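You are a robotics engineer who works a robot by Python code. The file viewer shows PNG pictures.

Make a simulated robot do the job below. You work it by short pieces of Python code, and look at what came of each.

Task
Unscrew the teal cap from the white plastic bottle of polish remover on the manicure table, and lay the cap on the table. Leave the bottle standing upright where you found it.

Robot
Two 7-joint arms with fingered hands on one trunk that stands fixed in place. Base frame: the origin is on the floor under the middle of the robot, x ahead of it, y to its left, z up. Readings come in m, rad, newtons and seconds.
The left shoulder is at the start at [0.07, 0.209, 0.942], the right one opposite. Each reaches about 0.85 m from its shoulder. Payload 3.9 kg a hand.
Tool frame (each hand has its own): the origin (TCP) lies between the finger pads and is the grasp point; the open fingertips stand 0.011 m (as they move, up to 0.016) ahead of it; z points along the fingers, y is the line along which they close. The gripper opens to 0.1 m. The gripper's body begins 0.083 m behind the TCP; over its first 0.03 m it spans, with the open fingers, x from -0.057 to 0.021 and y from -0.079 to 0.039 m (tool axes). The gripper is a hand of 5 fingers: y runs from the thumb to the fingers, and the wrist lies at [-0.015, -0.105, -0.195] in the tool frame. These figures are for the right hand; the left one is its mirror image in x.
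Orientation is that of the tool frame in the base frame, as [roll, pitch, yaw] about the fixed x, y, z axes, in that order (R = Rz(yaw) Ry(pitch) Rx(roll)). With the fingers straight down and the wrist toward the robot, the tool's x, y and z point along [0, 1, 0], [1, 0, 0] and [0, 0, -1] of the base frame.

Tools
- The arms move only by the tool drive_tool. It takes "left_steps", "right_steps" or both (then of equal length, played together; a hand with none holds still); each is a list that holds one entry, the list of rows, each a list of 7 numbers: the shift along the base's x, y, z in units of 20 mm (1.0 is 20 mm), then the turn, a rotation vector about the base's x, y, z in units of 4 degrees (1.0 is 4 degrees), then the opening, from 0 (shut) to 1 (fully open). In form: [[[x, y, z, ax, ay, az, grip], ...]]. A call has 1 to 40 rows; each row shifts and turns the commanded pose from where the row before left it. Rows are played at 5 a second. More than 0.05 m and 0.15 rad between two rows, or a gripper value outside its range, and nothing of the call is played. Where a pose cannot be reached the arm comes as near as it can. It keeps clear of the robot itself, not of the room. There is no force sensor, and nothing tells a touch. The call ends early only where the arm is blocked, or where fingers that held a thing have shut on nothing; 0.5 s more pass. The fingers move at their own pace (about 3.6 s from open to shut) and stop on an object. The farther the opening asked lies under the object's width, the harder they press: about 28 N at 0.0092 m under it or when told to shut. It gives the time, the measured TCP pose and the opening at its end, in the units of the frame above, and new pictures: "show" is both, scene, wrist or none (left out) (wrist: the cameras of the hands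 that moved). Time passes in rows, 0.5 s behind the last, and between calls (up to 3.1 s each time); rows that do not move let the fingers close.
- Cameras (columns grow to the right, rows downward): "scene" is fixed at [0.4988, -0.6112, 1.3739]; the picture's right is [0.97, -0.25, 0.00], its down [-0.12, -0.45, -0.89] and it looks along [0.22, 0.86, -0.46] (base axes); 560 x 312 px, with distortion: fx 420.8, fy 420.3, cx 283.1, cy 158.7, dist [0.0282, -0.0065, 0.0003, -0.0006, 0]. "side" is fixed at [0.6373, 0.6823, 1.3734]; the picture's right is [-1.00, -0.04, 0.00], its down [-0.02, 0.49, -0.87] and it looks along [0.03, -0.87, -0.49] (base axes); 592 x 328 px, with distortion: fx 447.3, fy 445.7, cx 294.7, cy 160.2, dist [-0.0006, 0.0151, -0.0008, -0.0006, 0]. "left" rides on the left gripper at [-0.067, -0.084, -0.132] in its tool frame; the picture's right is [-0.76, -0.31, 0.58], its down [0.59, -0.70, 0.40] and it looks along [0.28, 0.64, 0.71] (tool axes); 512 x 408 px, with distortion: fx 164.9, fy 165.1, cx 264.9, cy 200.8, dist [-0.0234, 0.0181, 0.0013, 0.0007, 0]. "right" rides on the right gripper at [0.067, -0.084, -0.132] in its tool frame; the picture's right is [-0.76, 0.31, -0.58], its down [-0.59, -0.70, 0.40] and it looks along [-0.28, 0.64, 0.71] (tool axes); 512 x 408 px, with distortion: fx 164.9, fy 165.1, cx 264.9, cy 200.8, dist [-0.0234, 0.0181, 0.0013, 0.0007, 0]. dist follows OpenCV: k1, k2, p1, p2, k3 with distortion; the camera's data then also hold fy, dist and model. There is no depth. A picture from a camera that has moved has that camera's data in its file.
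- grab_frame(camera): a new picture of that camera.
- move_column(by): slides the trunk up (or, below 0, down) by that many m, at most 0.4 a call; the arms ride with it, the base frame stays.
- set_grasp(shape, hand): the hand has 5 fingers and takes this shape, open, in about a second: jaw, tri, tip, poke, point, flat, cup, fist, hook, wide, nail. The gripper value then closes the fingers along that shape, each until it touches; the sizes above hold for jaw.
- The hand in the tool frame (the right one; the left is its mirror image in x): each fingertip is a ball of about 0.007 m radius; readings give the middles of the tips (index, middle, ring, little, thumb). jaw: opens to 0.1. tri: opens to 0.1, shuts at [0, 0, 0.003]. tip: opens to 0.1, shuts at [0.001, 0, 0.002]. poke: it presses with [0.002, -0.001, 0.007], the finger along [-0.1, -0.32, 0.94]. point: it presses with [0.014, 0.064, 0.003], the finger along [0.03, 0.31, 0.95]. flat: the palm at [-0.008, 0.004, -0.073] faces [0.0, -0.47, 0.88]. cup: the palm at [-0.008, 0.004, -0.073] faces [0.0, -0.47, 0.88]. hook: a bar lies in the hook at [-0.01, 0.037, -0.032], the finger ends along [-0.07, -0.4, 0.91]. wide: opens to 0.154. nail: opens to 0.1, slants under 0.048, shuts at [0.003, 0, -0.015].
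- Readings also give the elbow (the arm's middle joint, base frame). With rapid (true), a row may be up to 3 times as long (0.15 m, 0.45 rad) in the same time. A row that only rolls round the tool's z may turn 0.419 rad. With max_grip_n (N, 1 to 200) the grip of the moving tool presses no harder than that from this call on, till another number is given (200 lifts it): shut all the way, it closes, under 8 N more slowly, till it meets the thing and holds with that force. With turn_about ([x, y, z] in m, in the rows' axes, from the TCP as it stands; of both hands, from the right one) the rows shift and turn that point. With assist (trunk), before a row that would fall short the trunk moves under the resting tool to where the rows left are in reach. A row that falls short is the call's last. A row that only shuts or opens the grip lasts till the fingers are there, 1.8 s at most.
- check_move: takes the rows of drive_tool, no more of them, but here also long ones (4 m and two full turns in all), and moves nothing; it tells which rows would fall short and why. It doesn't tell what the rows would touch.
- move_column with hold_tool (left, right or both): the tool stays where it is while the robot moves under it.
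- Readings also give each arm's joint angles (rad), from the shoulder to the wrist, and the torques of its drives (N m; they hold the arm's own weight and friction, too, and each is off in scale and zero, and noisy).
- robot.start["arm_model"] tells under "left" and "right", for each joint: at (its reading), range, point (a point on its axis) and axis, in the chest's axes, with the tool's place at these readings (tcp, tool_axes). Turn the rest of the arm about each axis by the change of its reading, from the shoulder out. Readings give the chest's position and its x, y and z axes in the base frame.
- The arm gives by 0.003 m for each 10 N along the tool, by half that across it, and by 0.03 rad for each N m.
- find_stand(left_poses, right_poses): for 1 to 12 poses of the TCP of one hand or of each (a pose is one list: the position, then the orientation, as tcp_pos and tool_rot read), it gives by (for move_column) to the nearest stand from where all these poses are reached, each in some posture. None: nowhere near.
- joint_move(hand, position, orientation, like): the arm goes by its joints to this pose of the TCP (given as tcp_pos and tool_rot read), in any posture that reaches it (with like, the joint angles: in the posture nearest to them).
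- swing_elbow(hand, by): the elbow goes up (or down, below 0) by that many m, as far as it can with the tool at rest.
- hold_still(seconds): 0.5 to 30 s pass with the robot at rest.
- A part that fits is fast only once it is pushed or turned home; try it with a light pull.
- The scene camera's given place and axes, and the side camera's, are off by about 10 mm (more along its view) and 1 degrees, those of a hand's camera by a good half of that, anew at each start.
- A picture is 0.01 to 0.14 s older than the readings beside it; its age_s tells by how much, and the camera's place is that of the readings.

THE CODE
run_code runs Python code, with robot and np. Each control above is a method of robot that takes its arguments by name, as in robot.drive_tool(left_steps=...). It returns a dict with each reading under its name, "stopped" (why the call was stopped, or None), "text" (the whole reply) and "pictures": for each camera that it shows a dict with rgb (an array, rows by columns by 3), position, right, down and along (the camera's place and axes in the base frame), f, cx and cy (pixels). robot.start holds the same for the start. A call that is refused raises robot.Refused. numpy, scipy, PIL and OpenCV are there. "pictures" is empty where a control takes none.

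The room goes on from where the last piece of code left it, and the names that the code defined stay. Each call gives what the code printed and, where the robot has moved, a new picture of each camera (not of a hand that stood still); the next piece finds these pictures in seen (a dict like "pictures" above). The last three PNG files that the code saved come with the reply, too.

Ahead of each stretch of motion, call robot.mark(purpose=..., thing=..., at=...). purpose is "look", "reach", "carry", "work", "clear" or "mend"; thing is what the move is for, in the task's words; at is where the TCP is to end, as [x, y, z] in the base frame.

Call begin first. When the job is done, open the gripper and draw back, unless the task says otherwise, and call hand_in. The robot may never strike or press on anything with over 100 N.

Request:
begin()

```text
The code runs in /workdir/runs/start0.
t: 0.0
left_tcp_pos: [0.456, 0.2014, 1.1113]
left_tool_rot: [-3.141, -0.002, 1.627]
left_finger_gap: 0.0998
left_shape: jaw
left_fingertips: [[-0.0058, 0.0553, -0.0004], [0.0105, 0.0568, 0.0043], [0.0278, 0.0581, 0.0006], [0.0429, 0.0534, -0.0212], [0.0006, -0.0583, 0.0033]]
left_joint angles: [2.826, 0.881, 1.138, 1.691, 1.283, 1.962, -3.011]
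left_joint torques: [8.08, -3.95, 6.0, -4.91, -0.5, -0.87, 0.02]
left_elbow: [0.1455, 0.4141, 1.1355]
right_tcp_pos: [0.5768, -0.1654, 0.9944]
right_tool_rot: [-3.141, 0.001, 1.626]
right_finger_gap: 0.0999
right_shape: jaw
right_fingertips: [[0.006, 0.055, 0.0006], [-0.0112, 0.0565, 0.0043], [-0.0285, 0.0577, -0.0003], [-0.0428, 0.053, -0.0211], [0.0001, -0.0583, 0.0026]]
right_joint angles: [2.96, 0.269, 0.288, 1.628, -0.267, -0.927, 0.583]
right_joint torques: [8.29, -0.69, 3.8, -10.93, -0.17, 0.72, -0.03]
right_elbow: [0.1505, -0.2782, 1.2111]
trunk travel left (down, up): [-0.584, 0.256]
chest position: [-0.0006, -0.0012, 0.9426]
chest axes: [[1.0, 0.0, 0.0], [0.0, 1.0, 0.0], [0.0, 0.0, 1.0]]
at 0 s; pictures: scene, right, left, side
```

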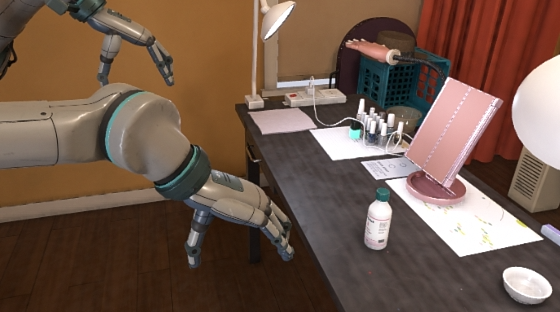

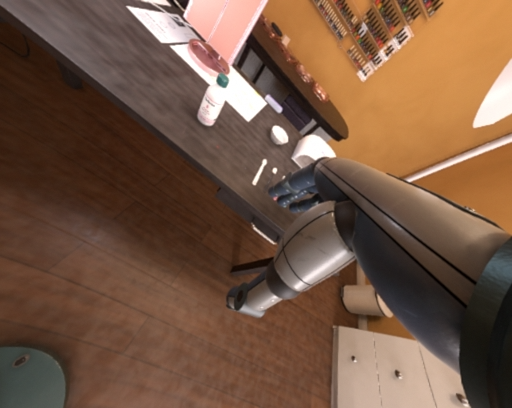

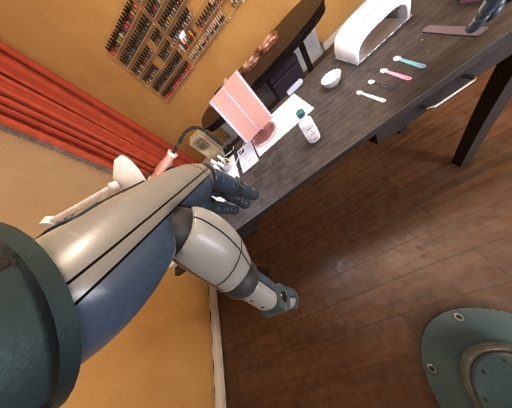

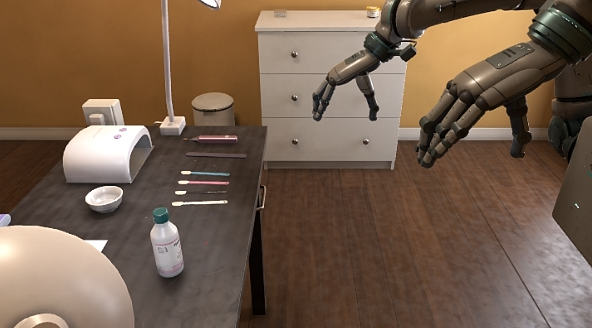

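```python
from PIL import Image
import cv2
S=robot.start
print(S.keys())
for k,v in S.items():
    if k not in('pictures','text'): print(k,v)
P=S['pictures']
for k,p in P.items():
    print(k,{a:b for a,b in p.items() if a!='rgb'})
def crop(p,box,s,name):
    im=Image.fromarray(p['rgb'].astype(np.uint8)).crop(box)
    im=im.resize((im.width*s,im.height*s),Image.BICUBIC); im.save(name)
crop(P['scene'],(340,175,420,260),10,'a.png')
crop(P['side'],(130,198,210,288),10,'b.png')
crop(P['right'],(175,60,255,140),10,'c.png')
```

```text
dict_keys(['stopped', 'text', 't', 'left_tcp_pos', 'left_tool_rot', 'left_finger_gap', 'left_shape', 'left_fingertips', 'left_joint angles', 'left_joint torques', 'left_elbow', 'right_tcp_pos', 'right_tool_rot', 'right_finger_gap', 'right_shape', 'right_fingertips', 'right_joint angles', 'right_joint torques', 'right_elbow', 'trunk travel left (down, up)', 'chest position', 'chest axes', 'pictures', 'arm_model'])
stopped None
t 0.0
left_tcp_pos [0.456, 0.2014, 1.1113]
left_tool_rot [-3.141, -0.002, 1.627]
left_finger_gap 0.0998
left_shape jaw
left_fingertips [[-0.0058, 0.0553, -0.0004], [0.0105, 0.0568, 0.0043], [0.0278, 0.0581, 0.0006], [0.0429, 0.0534, -0.0212], [0.0006, -0.0583, 0.0033]]
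left_joint angles [2.826, 0.881, 1.138, 1.691, 1.283, 1.962, -3.011]
left_joint torques [8.08, -3.95, 6.0, -4.91, -0.5, -0.87, 0.02]
left_elbow [0.1455, 0.4141, 1.1355]
right_tcp_pos [0.5768, -0.1654, 0.9944]
right_tool_rot [-3.141, 0.001, 1.626]
right_finger_gap 0.0999
right_shape jaw
right_fingertips [[0.006, 0.055, 0.0006], [-0.0112, 0.0565, 0.0043], [-0.0285, 0.0577, -0.0003], [-0.0428, 0.053, -0.0211], [0.0001, -0.0583, 0.0026]]
right_joint angles [2.96, 0.269, 0.288, 1.628, -0.267, -0.927, 0.583]
right_joint torques [8.29, -0.69, 3.8, -10.93, -0.17, 0.72, -0.03]
right_elbow [0.1505, -0.2782, 1.2111]
trunk travel left (down, up) [-0.584, 0.256]
chest position [-0.0006, -0.0012, 0.9426]
chest axes [[1.0, 0.0, 0.0], [0.0, 1.0, 0.0], [0.0, 0.0, 1.0]]
arm_model {'left': {'at': [2.82639, 0.88104, 1.13778, 1.6914, 1.28212, 1.9621, -3.00999], 'range': [[-1.15192, 2.96706], [-0.40143, 2.56563], [-2.56563, 2.56563], [0.03491, 2.51327], [-2.86234, 2.86234], [-2.86234, 2.86234], [-3.00197, 3.00197]], 'point': [[0.07, 0.1395, 0.0], [0.07, 0.2087, 0.0], [0.087, 0.2754, 0.0523], [0.1451, 0.4139, 0.1902], [0.2165, 0.3627, 0.2594], [0.3511, 0.2101, 0.3646], [0.3842, 0.2119, 0.3207]], 'axis': [[0.0, -1.0, 0.0], [-0.9507, 0.0, 0.31], [-0.1972, -0.7714, -0.605], [0.7627, 0.267, -0.5891], [-0.5877, 0.6662, -0.459], [-0.258, 0.8454, 0.4677], [-0.6009, -0.0335, 0.7986]], 'slides': [False, False, False, False, False, False, False], 'tcp': [0.457, 0.201, 0.1696], 'tool_axes': [[-0.056, 0.9984, -0.0002], [0.9984, 0.056, 0.0], [0.0, -0.0002, -1.0]]}, 'right': {'at': [2.96008, 0.26808, 0.2885, 1.62909, -0.26791, -0.92677, 0.58224], 'range': [[-1.15192, 2.96706], [-0.40143, 2.56563], [-2.56563, 2.56563], [0.03491, 2.51327], [-2.86234, 2.86234], [-2.86234, 2.86234], [-3.00197, 3.00197]], 'point':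 [[0.07, -0.1395, 0.0], [0.07, -0.2087, 0.0], [0.085, -0.2316, 0.082], [0.1485, -0.2769, 0.2703], [0.2572, -0.2531, 0.2817], [0.4736, -0.1868, 0.2464], [0.5067, -0.185, 0.2025]], 'axis': [[0.0, -1.0, 0.0], [0.9836, 0.0, -0.1805], [0.1741, -0.2649, 0.9484], [-0.234, 0.9244, 0.3012], [0.9448, 0.2894, -0.154], [0.7206, -0.6841, -0.1128], [0.6009, 0.0335, -0.7986]], 'slides': [False, False, False, False, False, False, False], 'tcp': [0.5778, -0.166, 0.0514], 'tool_axes': [[-0.0557, 0.9984, 0.0], [0.9984, 0.0557, 0.0001], [0.0001, 0.0, -1.0]]}}
scene {'position': array([ 0.4988, -0.6112,  1.3739]), 'right': array([ 0.9683, -0.2497,  0.    ]), 'down': array([-0.1158, -0.4493, -0.8859]), 'along': array([ 0.2212,  0.8578, -0.464 ]), 'f': 420.8, 'cx': 283.1, 'cy': 158.7, 'fy': 420.3, 'dist': array([ 0.0282, -0.0065,  0.0003, -0.0006,  0.    ]), 'model': 'radial', 'age_s': 0.065}
right {'position': array([ 0.4895, -0.1035,  1.1254]), 'right': array([ 0.3484, -0.7397,  0.5759]), 'down': array([-0.67  , -0.6261, -0.3989]), 'along': array([ 0.6555, -0.2469, -0.7136]), 'f': 164.9, 'cx': 264.9, 'cy': 200.8, 'fy': 165.1, 'dist': array([-0.0234,  0.0181,  0.0013,  0.0007,  0.    ]), 'model': 'radial', 'age_s': 0.094}
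left {'position': array([0.3752, 0.1304, 1.244 ]), 'right': array([-0.2636, -0.7725, -0.5777]), 'down': array([-0.7347,  0.5488, -0.3988]), 'along': array([ 0.6251,  0.3193, -0.7122]), 'f': 164.9, 'cx': 264.9, 'cy': 200.8, 'fy': 165.1, 'dist': array([-0.0234,  0.0181,  0.0013,  0.0007,  0.    ]), 'model': 'radial', 'age_s': 0.092}
side {'position': array([0.6373, 0.6823, 1.3734]), 'right': array([-0.9993, -0.0378,  0.    ]), 'down': array([-0.0187,  0.4927, -0.87  ]), 'along': array([ 0.0329, -0.8694, -0.4931]), 'f': 447.3, 'cx': 294.7, 'cy': 160.2, 'fy': 445.7, 'dist': array([-0.0006,  0.0151, -0.0008, -0.0006,  0.    ]), 'model': 'radial', 'age_s': 0.088}
at 0 s; pictures: a.png, b.png, c.png
```

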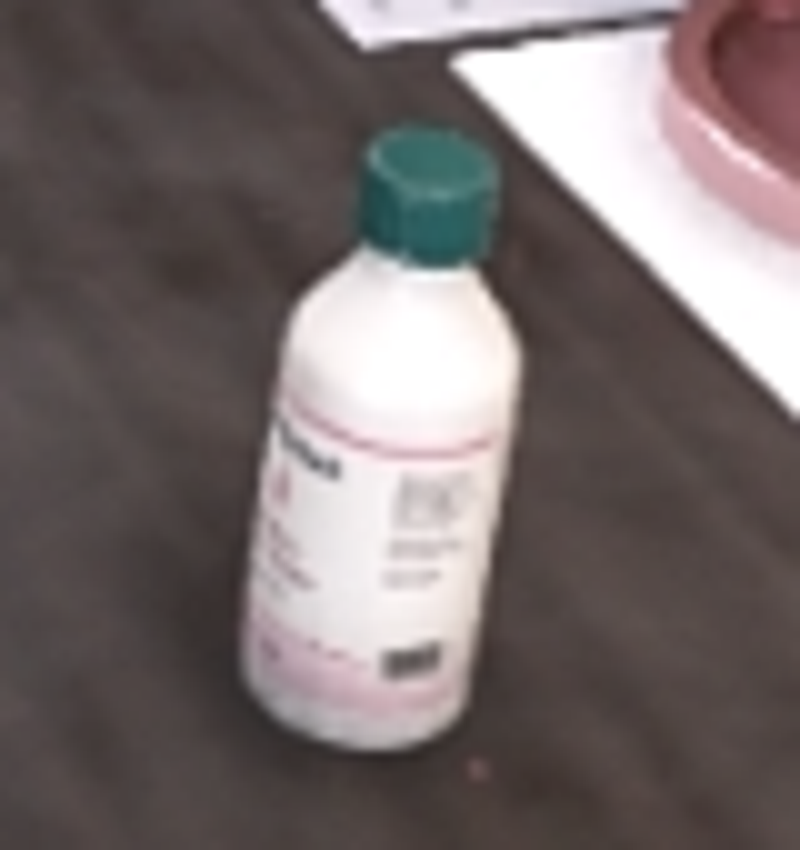

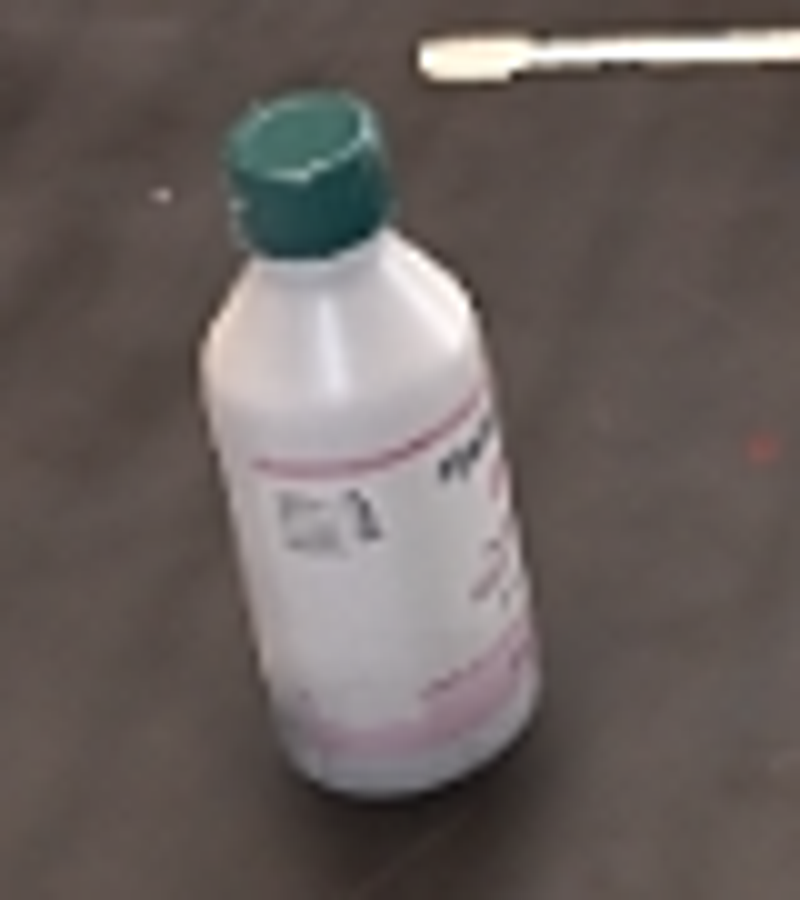

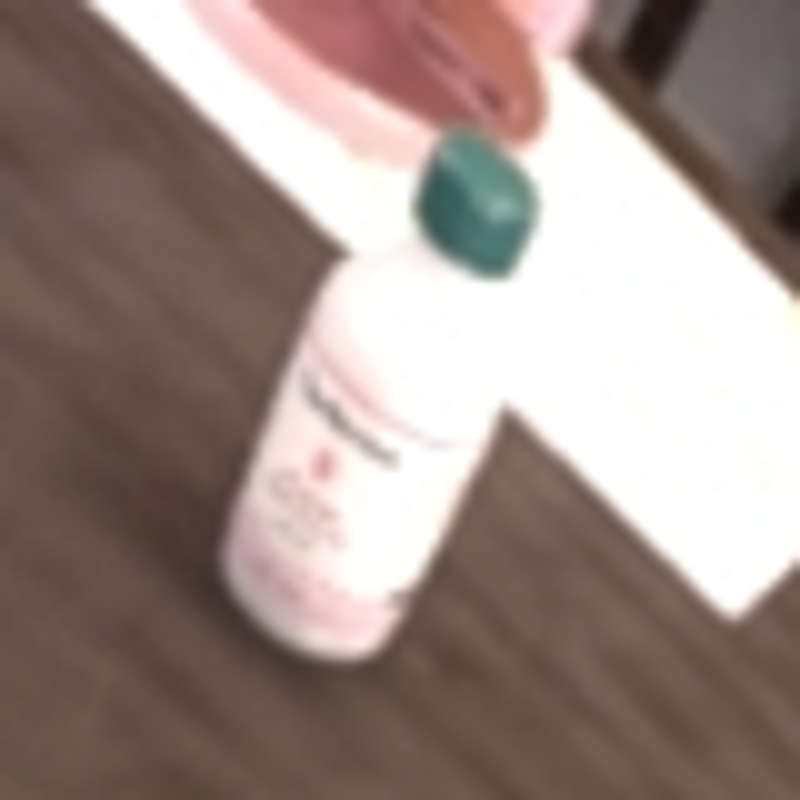

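```python
from scipy.spatial.transform import Rotation as Rot
from scipy.optimize import least_squares
np.set_printoptions(precision=4,suppress=True,linewidth=160)
def K(p): return np.array([[p['f'],0,p['cx']],[0,p['fy'],p['cy']],[0,0,1.]])
def Rc(p): return np.array([p['right'],p['down'],p['along']]).T
def ray(p,uv):
    n=cv2.undistortPoints(np.array([[uv]],float),K(p),np.array(p['dist'],float))[0,0]
    d=Rc(p)@np.array([n[0],n[1],1]); return np.array(p['position']),d/np.linalg.norm(d)
def proj(p,X):
    X=np.atleast_2d(np.array(X,float)); c=(X-p['position'])@Rc(p)
    return cv2.projectPoints(c,np.zeros(3),np.zeros(3),K(p),np.array(p['dist'],float))[0][:,0]
def tri(obs):
    A=np.zeros((3,3));b=np.zeros(3)
    for p,uv in obs:
        o,d=ray(p,uv);M=np.eye(3)-np.outer(d,d);A+=M;b+=M@o
    X=np.linalg.solve(A,b)
    return X,[ (proj(p,X)[0]-uv).round(1) for p,uv in obs]
def onz(p,uv,z):
    o,d=ray(p,uv); return o+d*(z-o[2])/d[2]
print(tri([(P['scene'],(382.7,190.7)),(P['side'],(159.7,211)),(P['right'],(223,77.2)),(P['left'],(300,112))]))
print(tri([(P['scene'],(382.7,190.7)),(P['side'],(159.7,211))]))
print(tri([(P['scene'],(375.3,242.3)),(P['side'],(170.3,268.5))]))
crop(P['left'],(270,90,350,170),10,'a.png')
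crop(P['scene'],(200,0,560,312),4,'b.png')
crop(P['side'],(0,60,330,328),4,'c.png')
```

```text
(array([0.8915, 0.0556, 0.9122]), [array([ 3.6, -1.2]), array([ 2.9, -0.7]), array([-1.6,  0.4]), array([-0.4,  0.6])])
(array([0.8909, 0.06  , 0.9103]), [array([ 2.2, -1.4]), array([2.7, 1.6])])
(array([0.8898, 0.0592, 0.7758]), [array([ 2.6, -1.3]), array([3.2, 1.5])])
at 0 s; pictures: a.png, b.png, c.png
```

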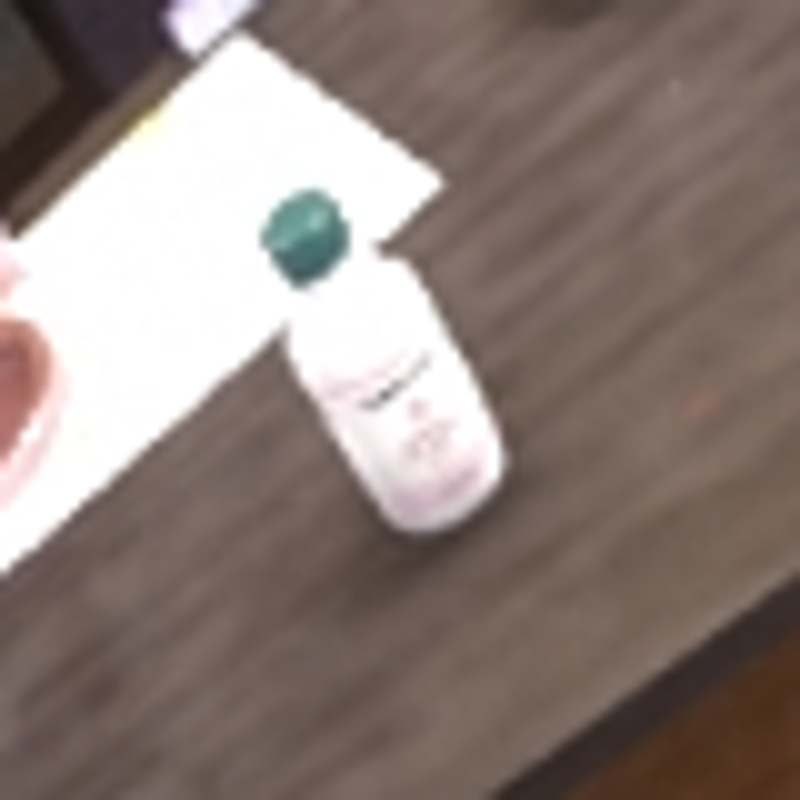

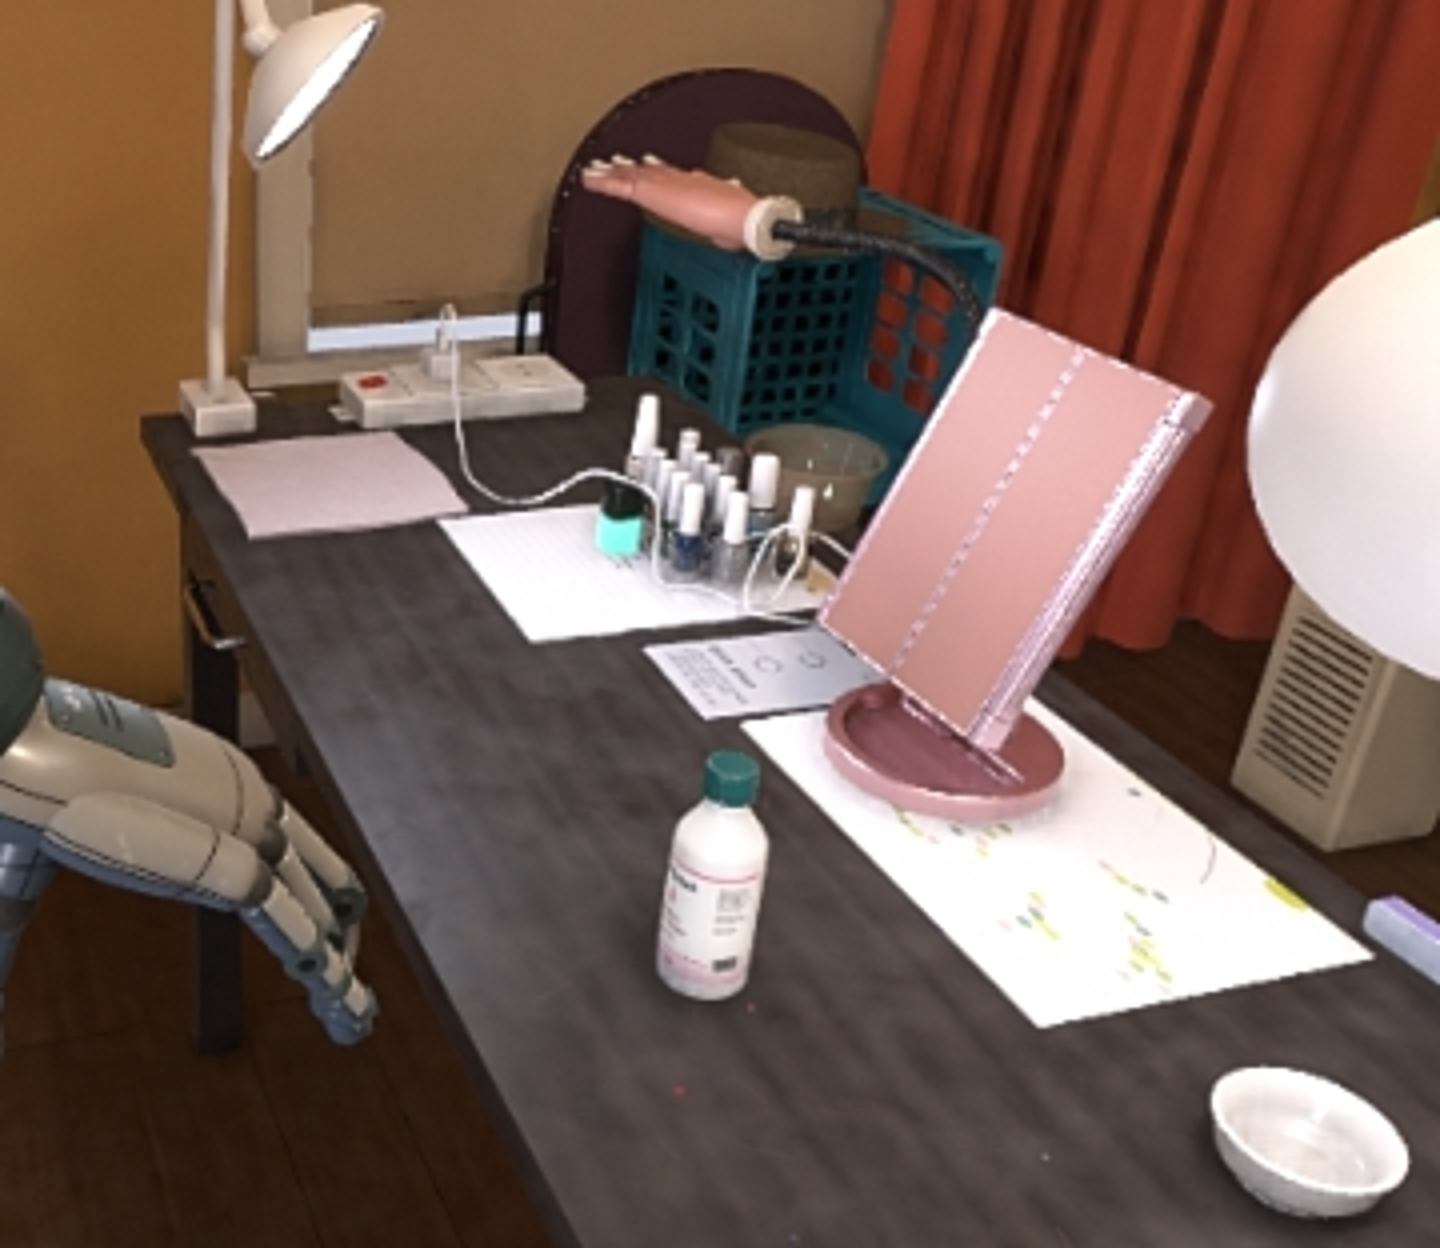

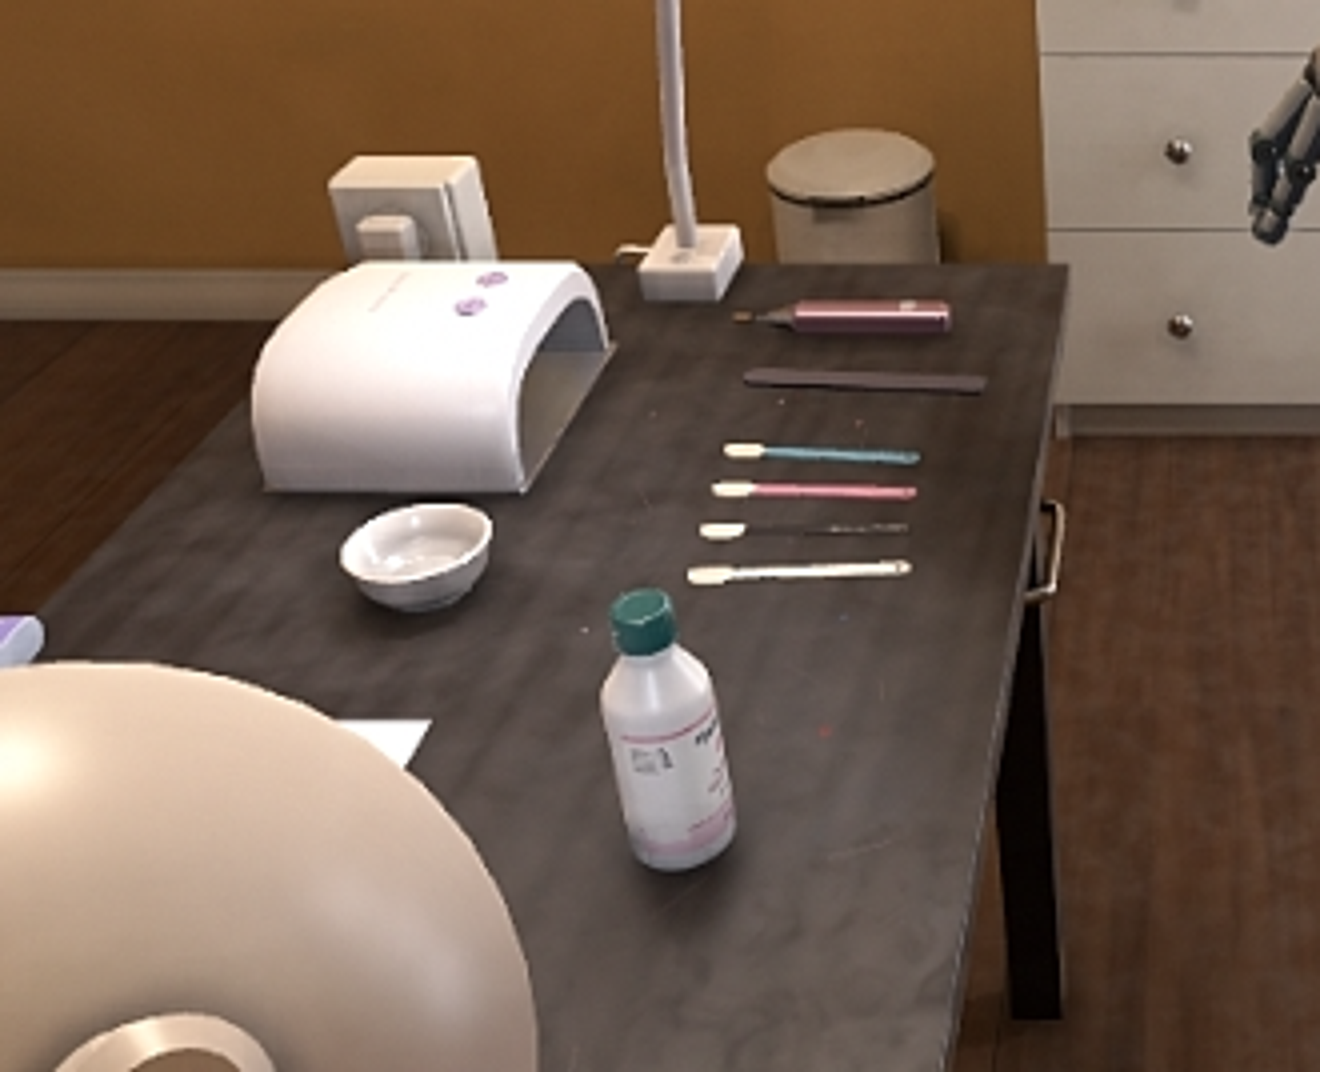

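```python
AM=S['arm_model']
def fk(h,q,chest=np.array(S['chest position']),full=False):
    m=AM[h];R=np.eye(3);t=np.zeros(3);pts=[]
    for i in range(7):
        a=np.array(m['axis'][i]);a/=np.linalg.norm(a);p=np.array(m['point'][i])
        pts.append(R@p+t+chest)
        Ri=Rot.from_rotvec(a*(q[i]-m['at'][i])).as_matrix()
        t=t+R@(p-Ri@p);R=R@Ri
    X=R@np.array(m['tcp'])+t+chest;Rt=R@np.array(m['tool_axes']).T
    return (X,Rt,np.array(pts)) if full else (X,Rt)
for e in [0.035,0.1,0.2,0.3,0.4,0.5,0.6]:
    q=list(AM['left']['at']);q[3]=e
    X,Rt,pts=fk('left',q,full=True);print(e,np.linalg.norm(pts[5]-pts[1]),Rt.T@(pts[5]-X),Rt.T@(pts[6]-X))
zt=0.776
for c,uvs in dict(scene=[(235,104),(300,225),(344,311)],side=[(267,126.5),(250,240),(237,326)],right=[(50,37),(150,128),(240,197)],left=[(320,169.5),(349,148),(480,55)]).items():
    for uv in uvs: print(c,onz(P[c],uv,zt))
print('sticks',onz(P['side'],(173,204),zt),onz(P['side'],(227,202),zt))
print('paper',onz(P['side'],(107.5,240),zt),onz(P['scene'],(459.5,256.5),zt),onz(P['right'],(248,121.5),zt),onz(P['left'],(314,108),zt))
print('red',onz(P['side'],(205.8,242.3),zt),onz(P['scene'],(369.3,272),zt),onz(P['left'],(339.3,130),zt))
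print('mirror base',onz(P['scene'],(406,188),zt))
crop(P['right'],(0,0,360,330),4,'a.png')
crop(P['left'],(160,0,512,330),4,'b.png')
```

```text
0.035 0.6260241530849372 [ 0.015  -0.1052 -0.195 ] [ 0.0149 -0.0721 -0.1511]
0.1 0.6272686560144012 [ 0.015  -0.1052 -0.195 ] [ 0.0149 -0.0721 -0.1511]
0.2 0.6278971548798631 [ 0.015  -0.1052 -0.195 ] [ 0.0149 -0.0721 -0.1511]
0.3 0.6269656132889179 [ 0.015  -0.1052 -0.195 ] [ 0.0149 -0.0721 -0.1511]
0.4 0.6244764015318863 [ 0.015  -0.1052 -0.195 ] [ 0.0149 -0.0721 -0.1511]
0.5 0.6204358545956514 [ 0.015  -0.1052 -0.195 ] [ 0.0149 -0.0721 -0.1511]
0.6 0.6148542594793426 [ 0.015  -0.1052 -0.195 ] [ 0.0149 -0.0721 -0.1511]
scene [0.7143 1.0082 0.776 ]
scene [0.7383 0.1584 0.776 ]
scene [ 0.7422 -0.1079  0.776 ]
side [ 0.7718 -0.5819  0.776 ]
side [ 0.7564 -0.0334  0.776 ]
side [0.7505 0.1842 0.776 ]
right [0.7745 0.3181 0.776 ]
right [0.7528 0.1019 0.776 ]
right [ 0.7625 -0.1568  0.776 ]
left [0.7568 0.1056 0.776 ]
left [ 0.7617 -0.0046  0.776 ]
left [ 0.7684 -0.3457  0.776 ]
sticks [ 0.95   -0.1547  0.776 ] [ 0.8269 -0.1674  0.776 ]
paper [ 1.0491 -0.0223  0.776 ] [ 1.0335 -0.0304  0.776 ] [ 1.0577 -0.0239  0.776 ] [ 1.0585 -0.0282  0.776 ]
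red [ 0.8458 -0.0227  0.776 ] [ 0.8292 -0.0269  0.776 ] [ 0.8554 -0.0264  0.776 ]
mirror base [1.0623 0.2463 0.776 ]
at 0 s; pictures: a.png, b.png
```

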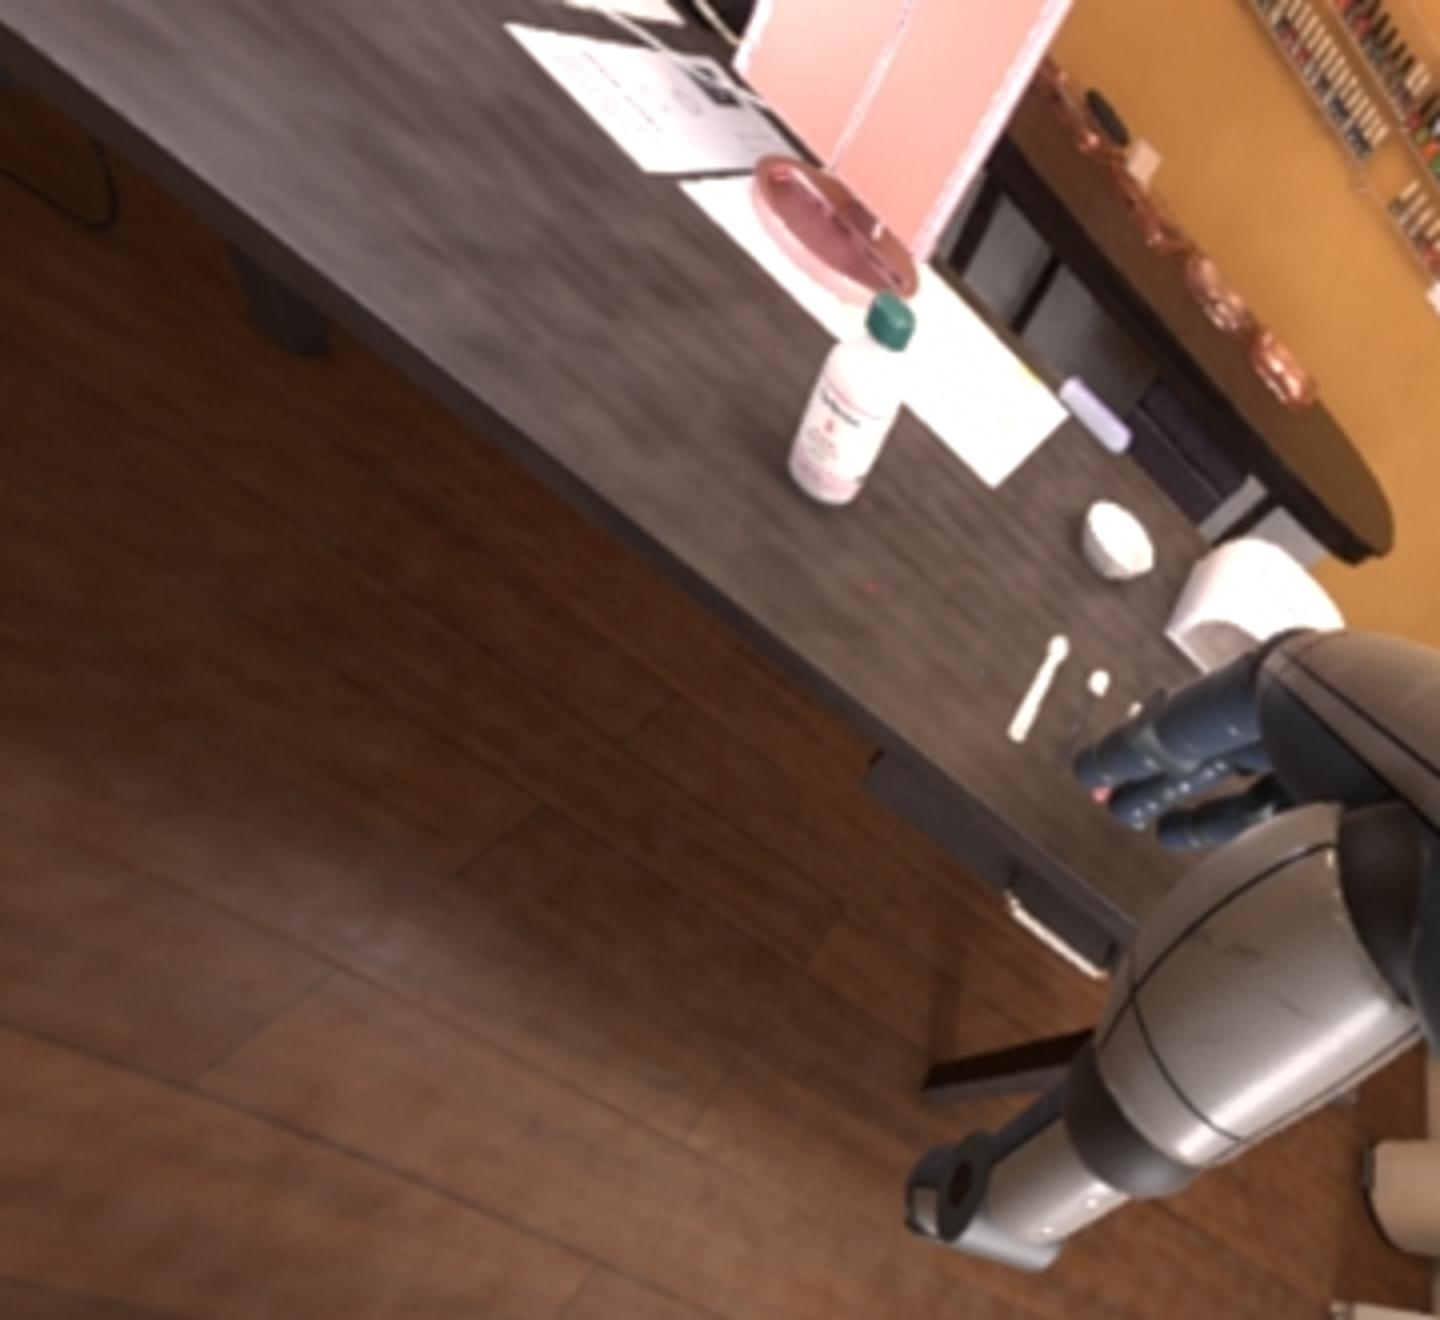

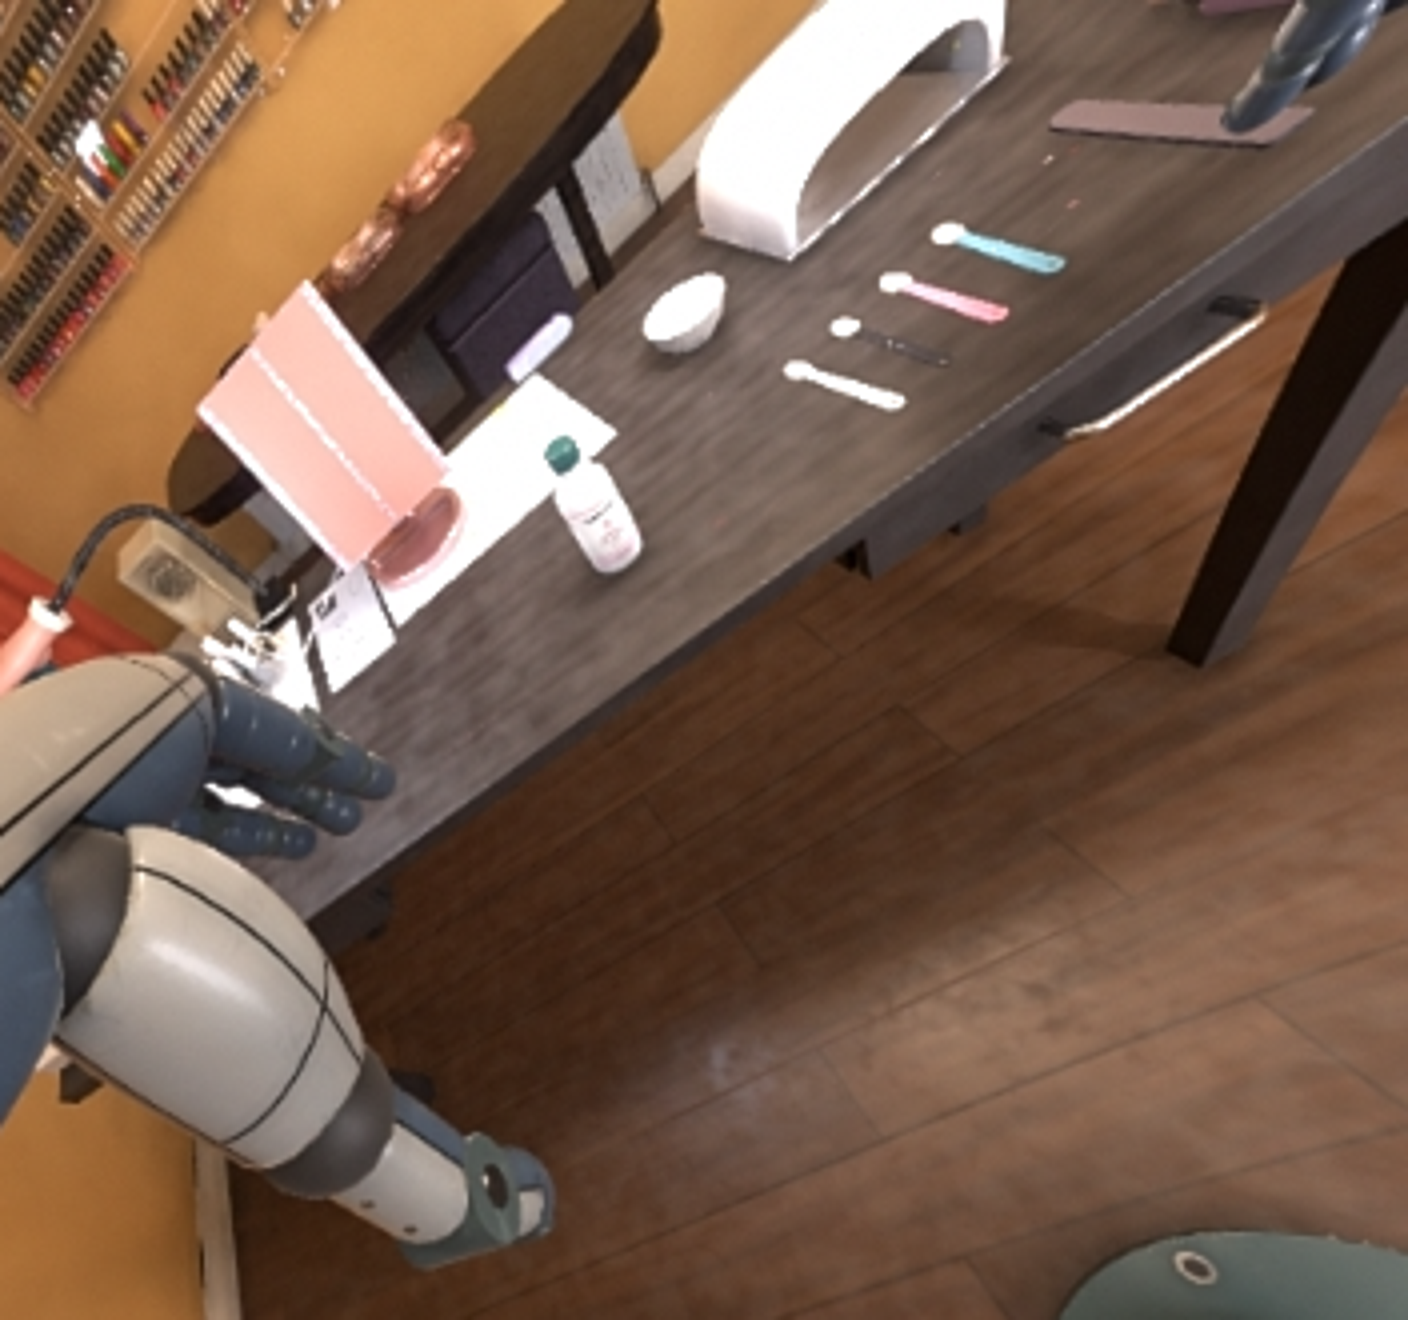

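```python
from PIL import ImageDraw
def pose(r,h): return np.array(r[h+'_tcp_pos']),Rot.from_euler('xyz',r[h+'_tool_rot']).as_matrix()
def tips(r,h):
    X,R=pose(r,h);return np.array(r[h+'_fingertips'])@R.T+X
def ov(p,box,s,pts=None,lines=None,rad=None,gamma=1.0):
    a=(255*(p['rgb']/255.)**gamma).astype(np.uint8)
    im=Image.fromarray(a).crop(box)
    im=im.resize((im.width*s,im.height*s),Image.BICUBIC);d=ImageDraw.Draw(im)
    if pts is not None:
        for X,uv in zip(pts,proj(p,pts)):
            x,y=(uv+0.5-box[:2])*s
            d.ellipse([x-2,y-2,x+2,y+2],fill=(255,255,0))
            if rad:
                r_=rad*p['f']/((X-p['position'])@p['along'])*s
                d.ellipse([x-r_,y-r_,x+r_,y+r_],outline=(255,0,0))
    for L in (lines or []):
        uv=(proj(p,L)+0.5-box[:2])*s
        d.line([tuple(u) for u in uv],fill=(255,0,0),width=1)
    return im
def hcat(ims):
    W=sum(i.width for i in ims);H=max(i.height for i in ims);o=Image.new('RGB',(W,H));x=0
    for i in ims:o.paste(i,(x,0));x+=i.width
    return o
T=np.vstack([tips(S,'left'),tips(S,'right')])
hcat([ov(P['scene'],(175,215,305,285),7,T,rad=.007,gamma=.6),ov(P['scene'],(90,45,190,115),7,T,rad=.007,gamma=.6)]).save('a.png')
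hcat([ov(P['side'],(300,70,390,140),7,T,rad=.007,gamma=.6),ov(P['side'],(405,110,540,180),7,T,rad=.007,gamma=.6)]).save('b.png')
hcat([ov(P['left'],(200,170,320,330),6,T[:5],rad=.007,gamma=.6),ov(P['right'],(210,170,330,330),6,T[5:],rad=.007,gamma=.6)]).save('c.png')
```

```text
at 0 s; pictures: a.png, b.png, c.png
```

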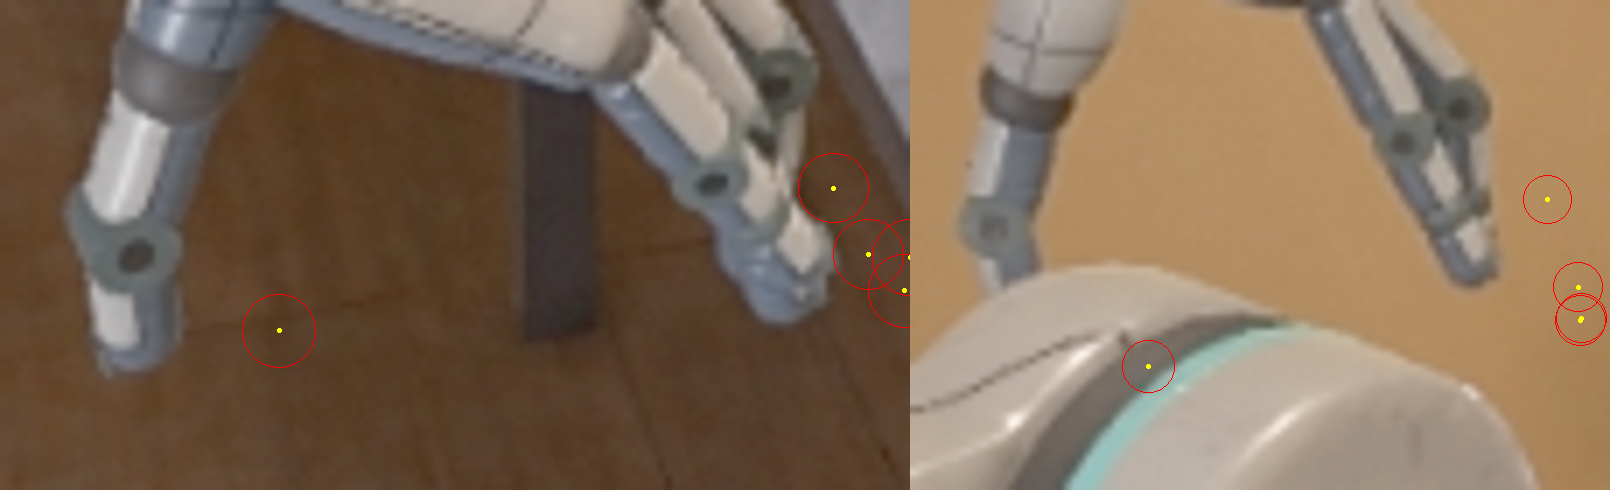

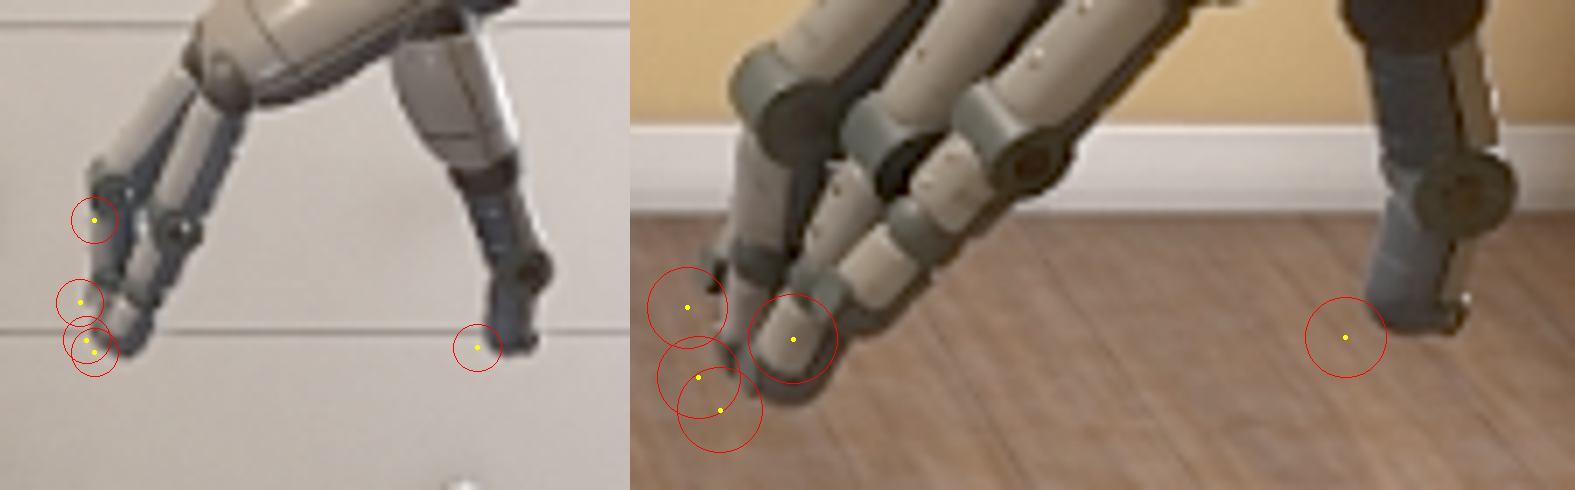

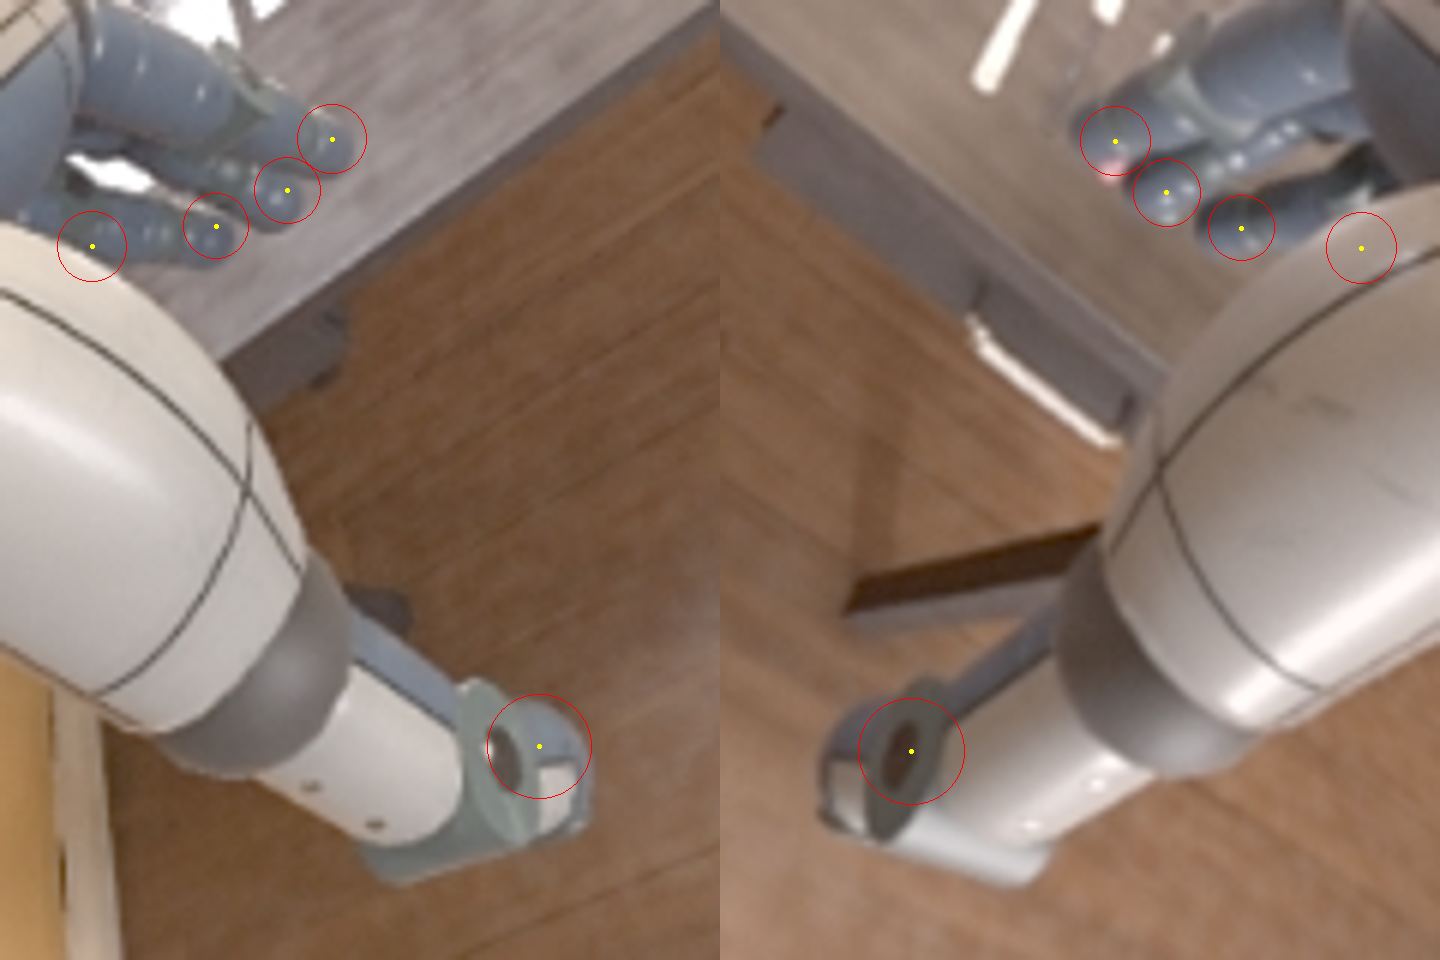

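```python
FR={'scene0':('scene',P['scene']),'side0':('side',P['side']),'left0':('left',P['left']),'right0':('right',P['right'])}
OBS=[];KN=[]
def cv(xy,o,s): return np.array(xy,float)/s+o-0.5
def add(fr,o,s,d,sig=0.6):
    for n,xy in d.items(): OBS.append((fr,n,cv(xy,o,s),sig))
add('scene0',(200,0),4,dict(t_p1=(1040,1026),t_p2=(1375,957),t_p3=(741,722),t_c1=(706,718),t_c2=(643,648),t_red=(679,1090),t_wd=(1045,1156),mir=(992,309)))
add('side0',(0,60),4,dict(t_p1=(432,720),t_red=(824,731),t_wd=(584,630),we=(903,568),wh=(709,574),kh=(722,529),ph=(733,488),bh=(744,450),uv1=(524,491),uv2=(615,343),t_red2=(858,423),t_wd2=(781,401)))
add('left0',(160,0),4,dict(t_p1=(617,432),t_p2=(536,374),t_p3=(397,627),t_c1=(396,641),t_c2=(333,694),t_red=(719,521),t_wd=(710,394),wh=(797,370),kh=(845,327),ph=(895,282),bh=(947,234),we=(896,401),uv1=(790,260),uv2=(1009,60),t_red2=(1072,204),t_wd2=(1048,159),mir=(198,410)))
add('right0',(0,0),4,dict(t_p1=(994,487),t_p2=(1068,412),t_p3=(680,183),t_c1=(647,171),t_c2=(505,24),t_red=(871,588),wh=(1058,648),kh=(1099,682),we=(1018,733),uv1=(1167,634)))
add('scene0',(340,175),10,dict(cap=(432,162)));add('side0',(130,198),10,dict(cap=(301,135)));add('right0',(175,60),10,dict(cap=(489,177)));add('left0',(270,90),10,dict(cap=(296,219)))
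for fr,i,uv,sg in [('scene0',9,(194.9,262.4),1),('scene0',7,(285.9,256.2),1),('scene0',0,(169.8,81.9),1),('side0',9,(372.4,116.8),1),('side0',5,(317.8,117.1),1),('side0',4,(515.2,151.5),1),('side0',2,(427.6,161.8),1),('side0',3,(437.6,151.6),1.5)]:
    KN.append((fr,T[i],np.array(uv),sg))
for i,xy,sg in [(0,(325,143),1),(1,(274,201),1),(2,(207,237),1),(4,(535,750),1.5)]: KN.append(('left0',T[i],cv(xy,(200,170),6),sg))
for i,xy,sg in [(5,(383,132),1),(6,(437,190),1),(7,(508,223),1),(9,(153,755),1.5)]: KN.append(('right0',T[i],cv(xy,(210,170),6),sg))
CAMS=['scene','side','left','right'];CAL={c:np.zeros(6) for c in CAMS}
def corr(p,c,e=None):
    e=CAL[c] if e is None else e
    R=Rc(p);U,_,V=np.linalg.svd(R);R=U@V;R2=R@Rot.from_rotvec(e[3:]).as_matrix();q=dict(p)
    q['position']=np.array(p['position'])+R@e[:3];q['right'],q['down'],q['along']=R2.T;return q
def BA(verbose=True):
    global PT,ZT
    names=sorted({o[1] for o in OBS})
    x0=[CAL[c] for c in CAMS]+[[0.776]]
    for n in names:
        ob=[(corr(FR[f][1],FR[f][0]),uv) for f,m,uv,s in OBS if m==n]
        x0.append(tri(ob)[0] if len(ob)>1 else onz(*ob[0],0.776))
    x0=np.concatenate(x0)
    def res(x):
        e={c:x[6*i:6*i+6] for i,c in enumerate(CAMS)};X=dict(zip(names,x[25:].reshape(-1,3)))
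        F={f:corr(p,c,e[c]) for f,(c,p) in FR.items()};r=[]
        for f,n,uv,s in OBS:r+=list((proj(F[f],X[n])[0]-uv)/s)
        for f,Y,uv,s in KN:r+=list((proj(F[f],Y)[0]-uv)/s)
        for c in CAMS:
            k=1 if c in('scene','side') else .55
            r+=list(e[c]/(k*np.array([.008,.008,.014,.012,.012,.012])))
        r+=[(X[n][2]-x[24])/0.0005 for n in names if n.startswith('t_')]
        return np.array(r)
    s=least_squares(res,x0,loss='soft_l1',x_scale=0.01);x=s.x;sd=np.sqrt(np.diag(np.linalg.inv(s.jac.T@s.jac)))
    for i,c in enumerate(CAMS):CAL[c]=x[6*i:6*i+6];print(c,CAL[c],sd[6*i:6*i+6])
    PT=dict(zip(names,x[25:].reshape(-1,3)));ZT=x[24];print('ZT',ZT,sd[24],'rms',np.sqrt(np.mean(s.fun**2)))
    for n,d in zip(names,sd[25:].reshape(-1,3)):
        if verbose or n.startswith('cap'):print(n,PT[n],d)
    for o,r in zip(OBS+KN,s.fun[:2*len(OBS+KN)].reshape(-1,2)):
        if abs(r).max()>1.5:print('big',o[0],o[1],r)
BA()
```

```text
scene [ 0.0123 -0.0018  0.0203 -0.0111  0.0161 -0.0124] [0.0043 0.0035 0.0048 0.0046 0.0058 0.0042]
side [-0.0102  0.0081  0.0026  0.0037  0.0004  0.0049] [0.0038 0.0025 0.0046 0.0033 0.0043 0.0043]
left [ 0.0024 -0.0016  0.0008 -0.0035 -0.0039  0.0089] [0.0011 0.0013 0.0021 0.0041 0.0039 0.003 ]
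right [ 0.0021 -0.0001  0.0039 -0.0082  0.0055 -0.0105] [0.0012 0.0013 0.0019 0.0051 0.0046 0.0042]
ZT 0.7682289125358607 0.0026721931121270713 rms 0.4661167394812182
bh [ 0.9689 -0.3052  0.7688] [0.0039 0.0043 0.0039]
cap [0.9084 0.0526 0.9033] [0.0027 0.0017 0.0019]
kh [ 0.9587 -0.2113  0.7691] [0.0035 0.003  0.0034]
mir [1.1953 0.3055 1.0483] [0.0061 0.004  0.0032]
ph [ 0.9645 -0.2594  0.7682] [0.0037 0.004  0.0039]
t_c1 [1.0331 0.3025 0.7682] [0.0048 0.0033 0.0027]
t_c2 [1.0334 0.4074 0.7682] [0.0052 0.004  0.0027]
t_p1 [ 1.0634 -0.0293  0.7683] [0.0039 0.0023 0.0027]
t_p2 [ 1.2838 -0.021   0.7682] [0.0062 0.0032 0.0027]
t_p3 [1.0544 0.2923 0.7682] [0.0049 0.0032 0.0027]
t_red [ 0.8578 -0.0273  0.7682] [0.0026 0.0018 0.0026]
t_red2 [ 0.9015 -0.3432  0.7682] [0.0032 0.0034 0.0027]
t_wd [ 1.0097 -0.1093  0.7682] [0.0035 0.0024 0.0027]
t_wd2 [ 0.9603 -0.3722  0.7682] [0.0035 0.0037 0.0027]
uv1 [ 1.0926 -0.2474  0.7711] [0.0045 0.0037 0.0038]
uv2 [ 1.0959 -0.4429  0.7733] [0.0051 0.0058 0.0046]
we [ 0.8431 -0.1749  0.7692] [0.0029 0.0024 0.0032]
wh [ 0.954  -0.1638  0.769 ] [0.0034 0.0027 0.0032]
at 0 s; pictures: none, as the robot has not moved
```

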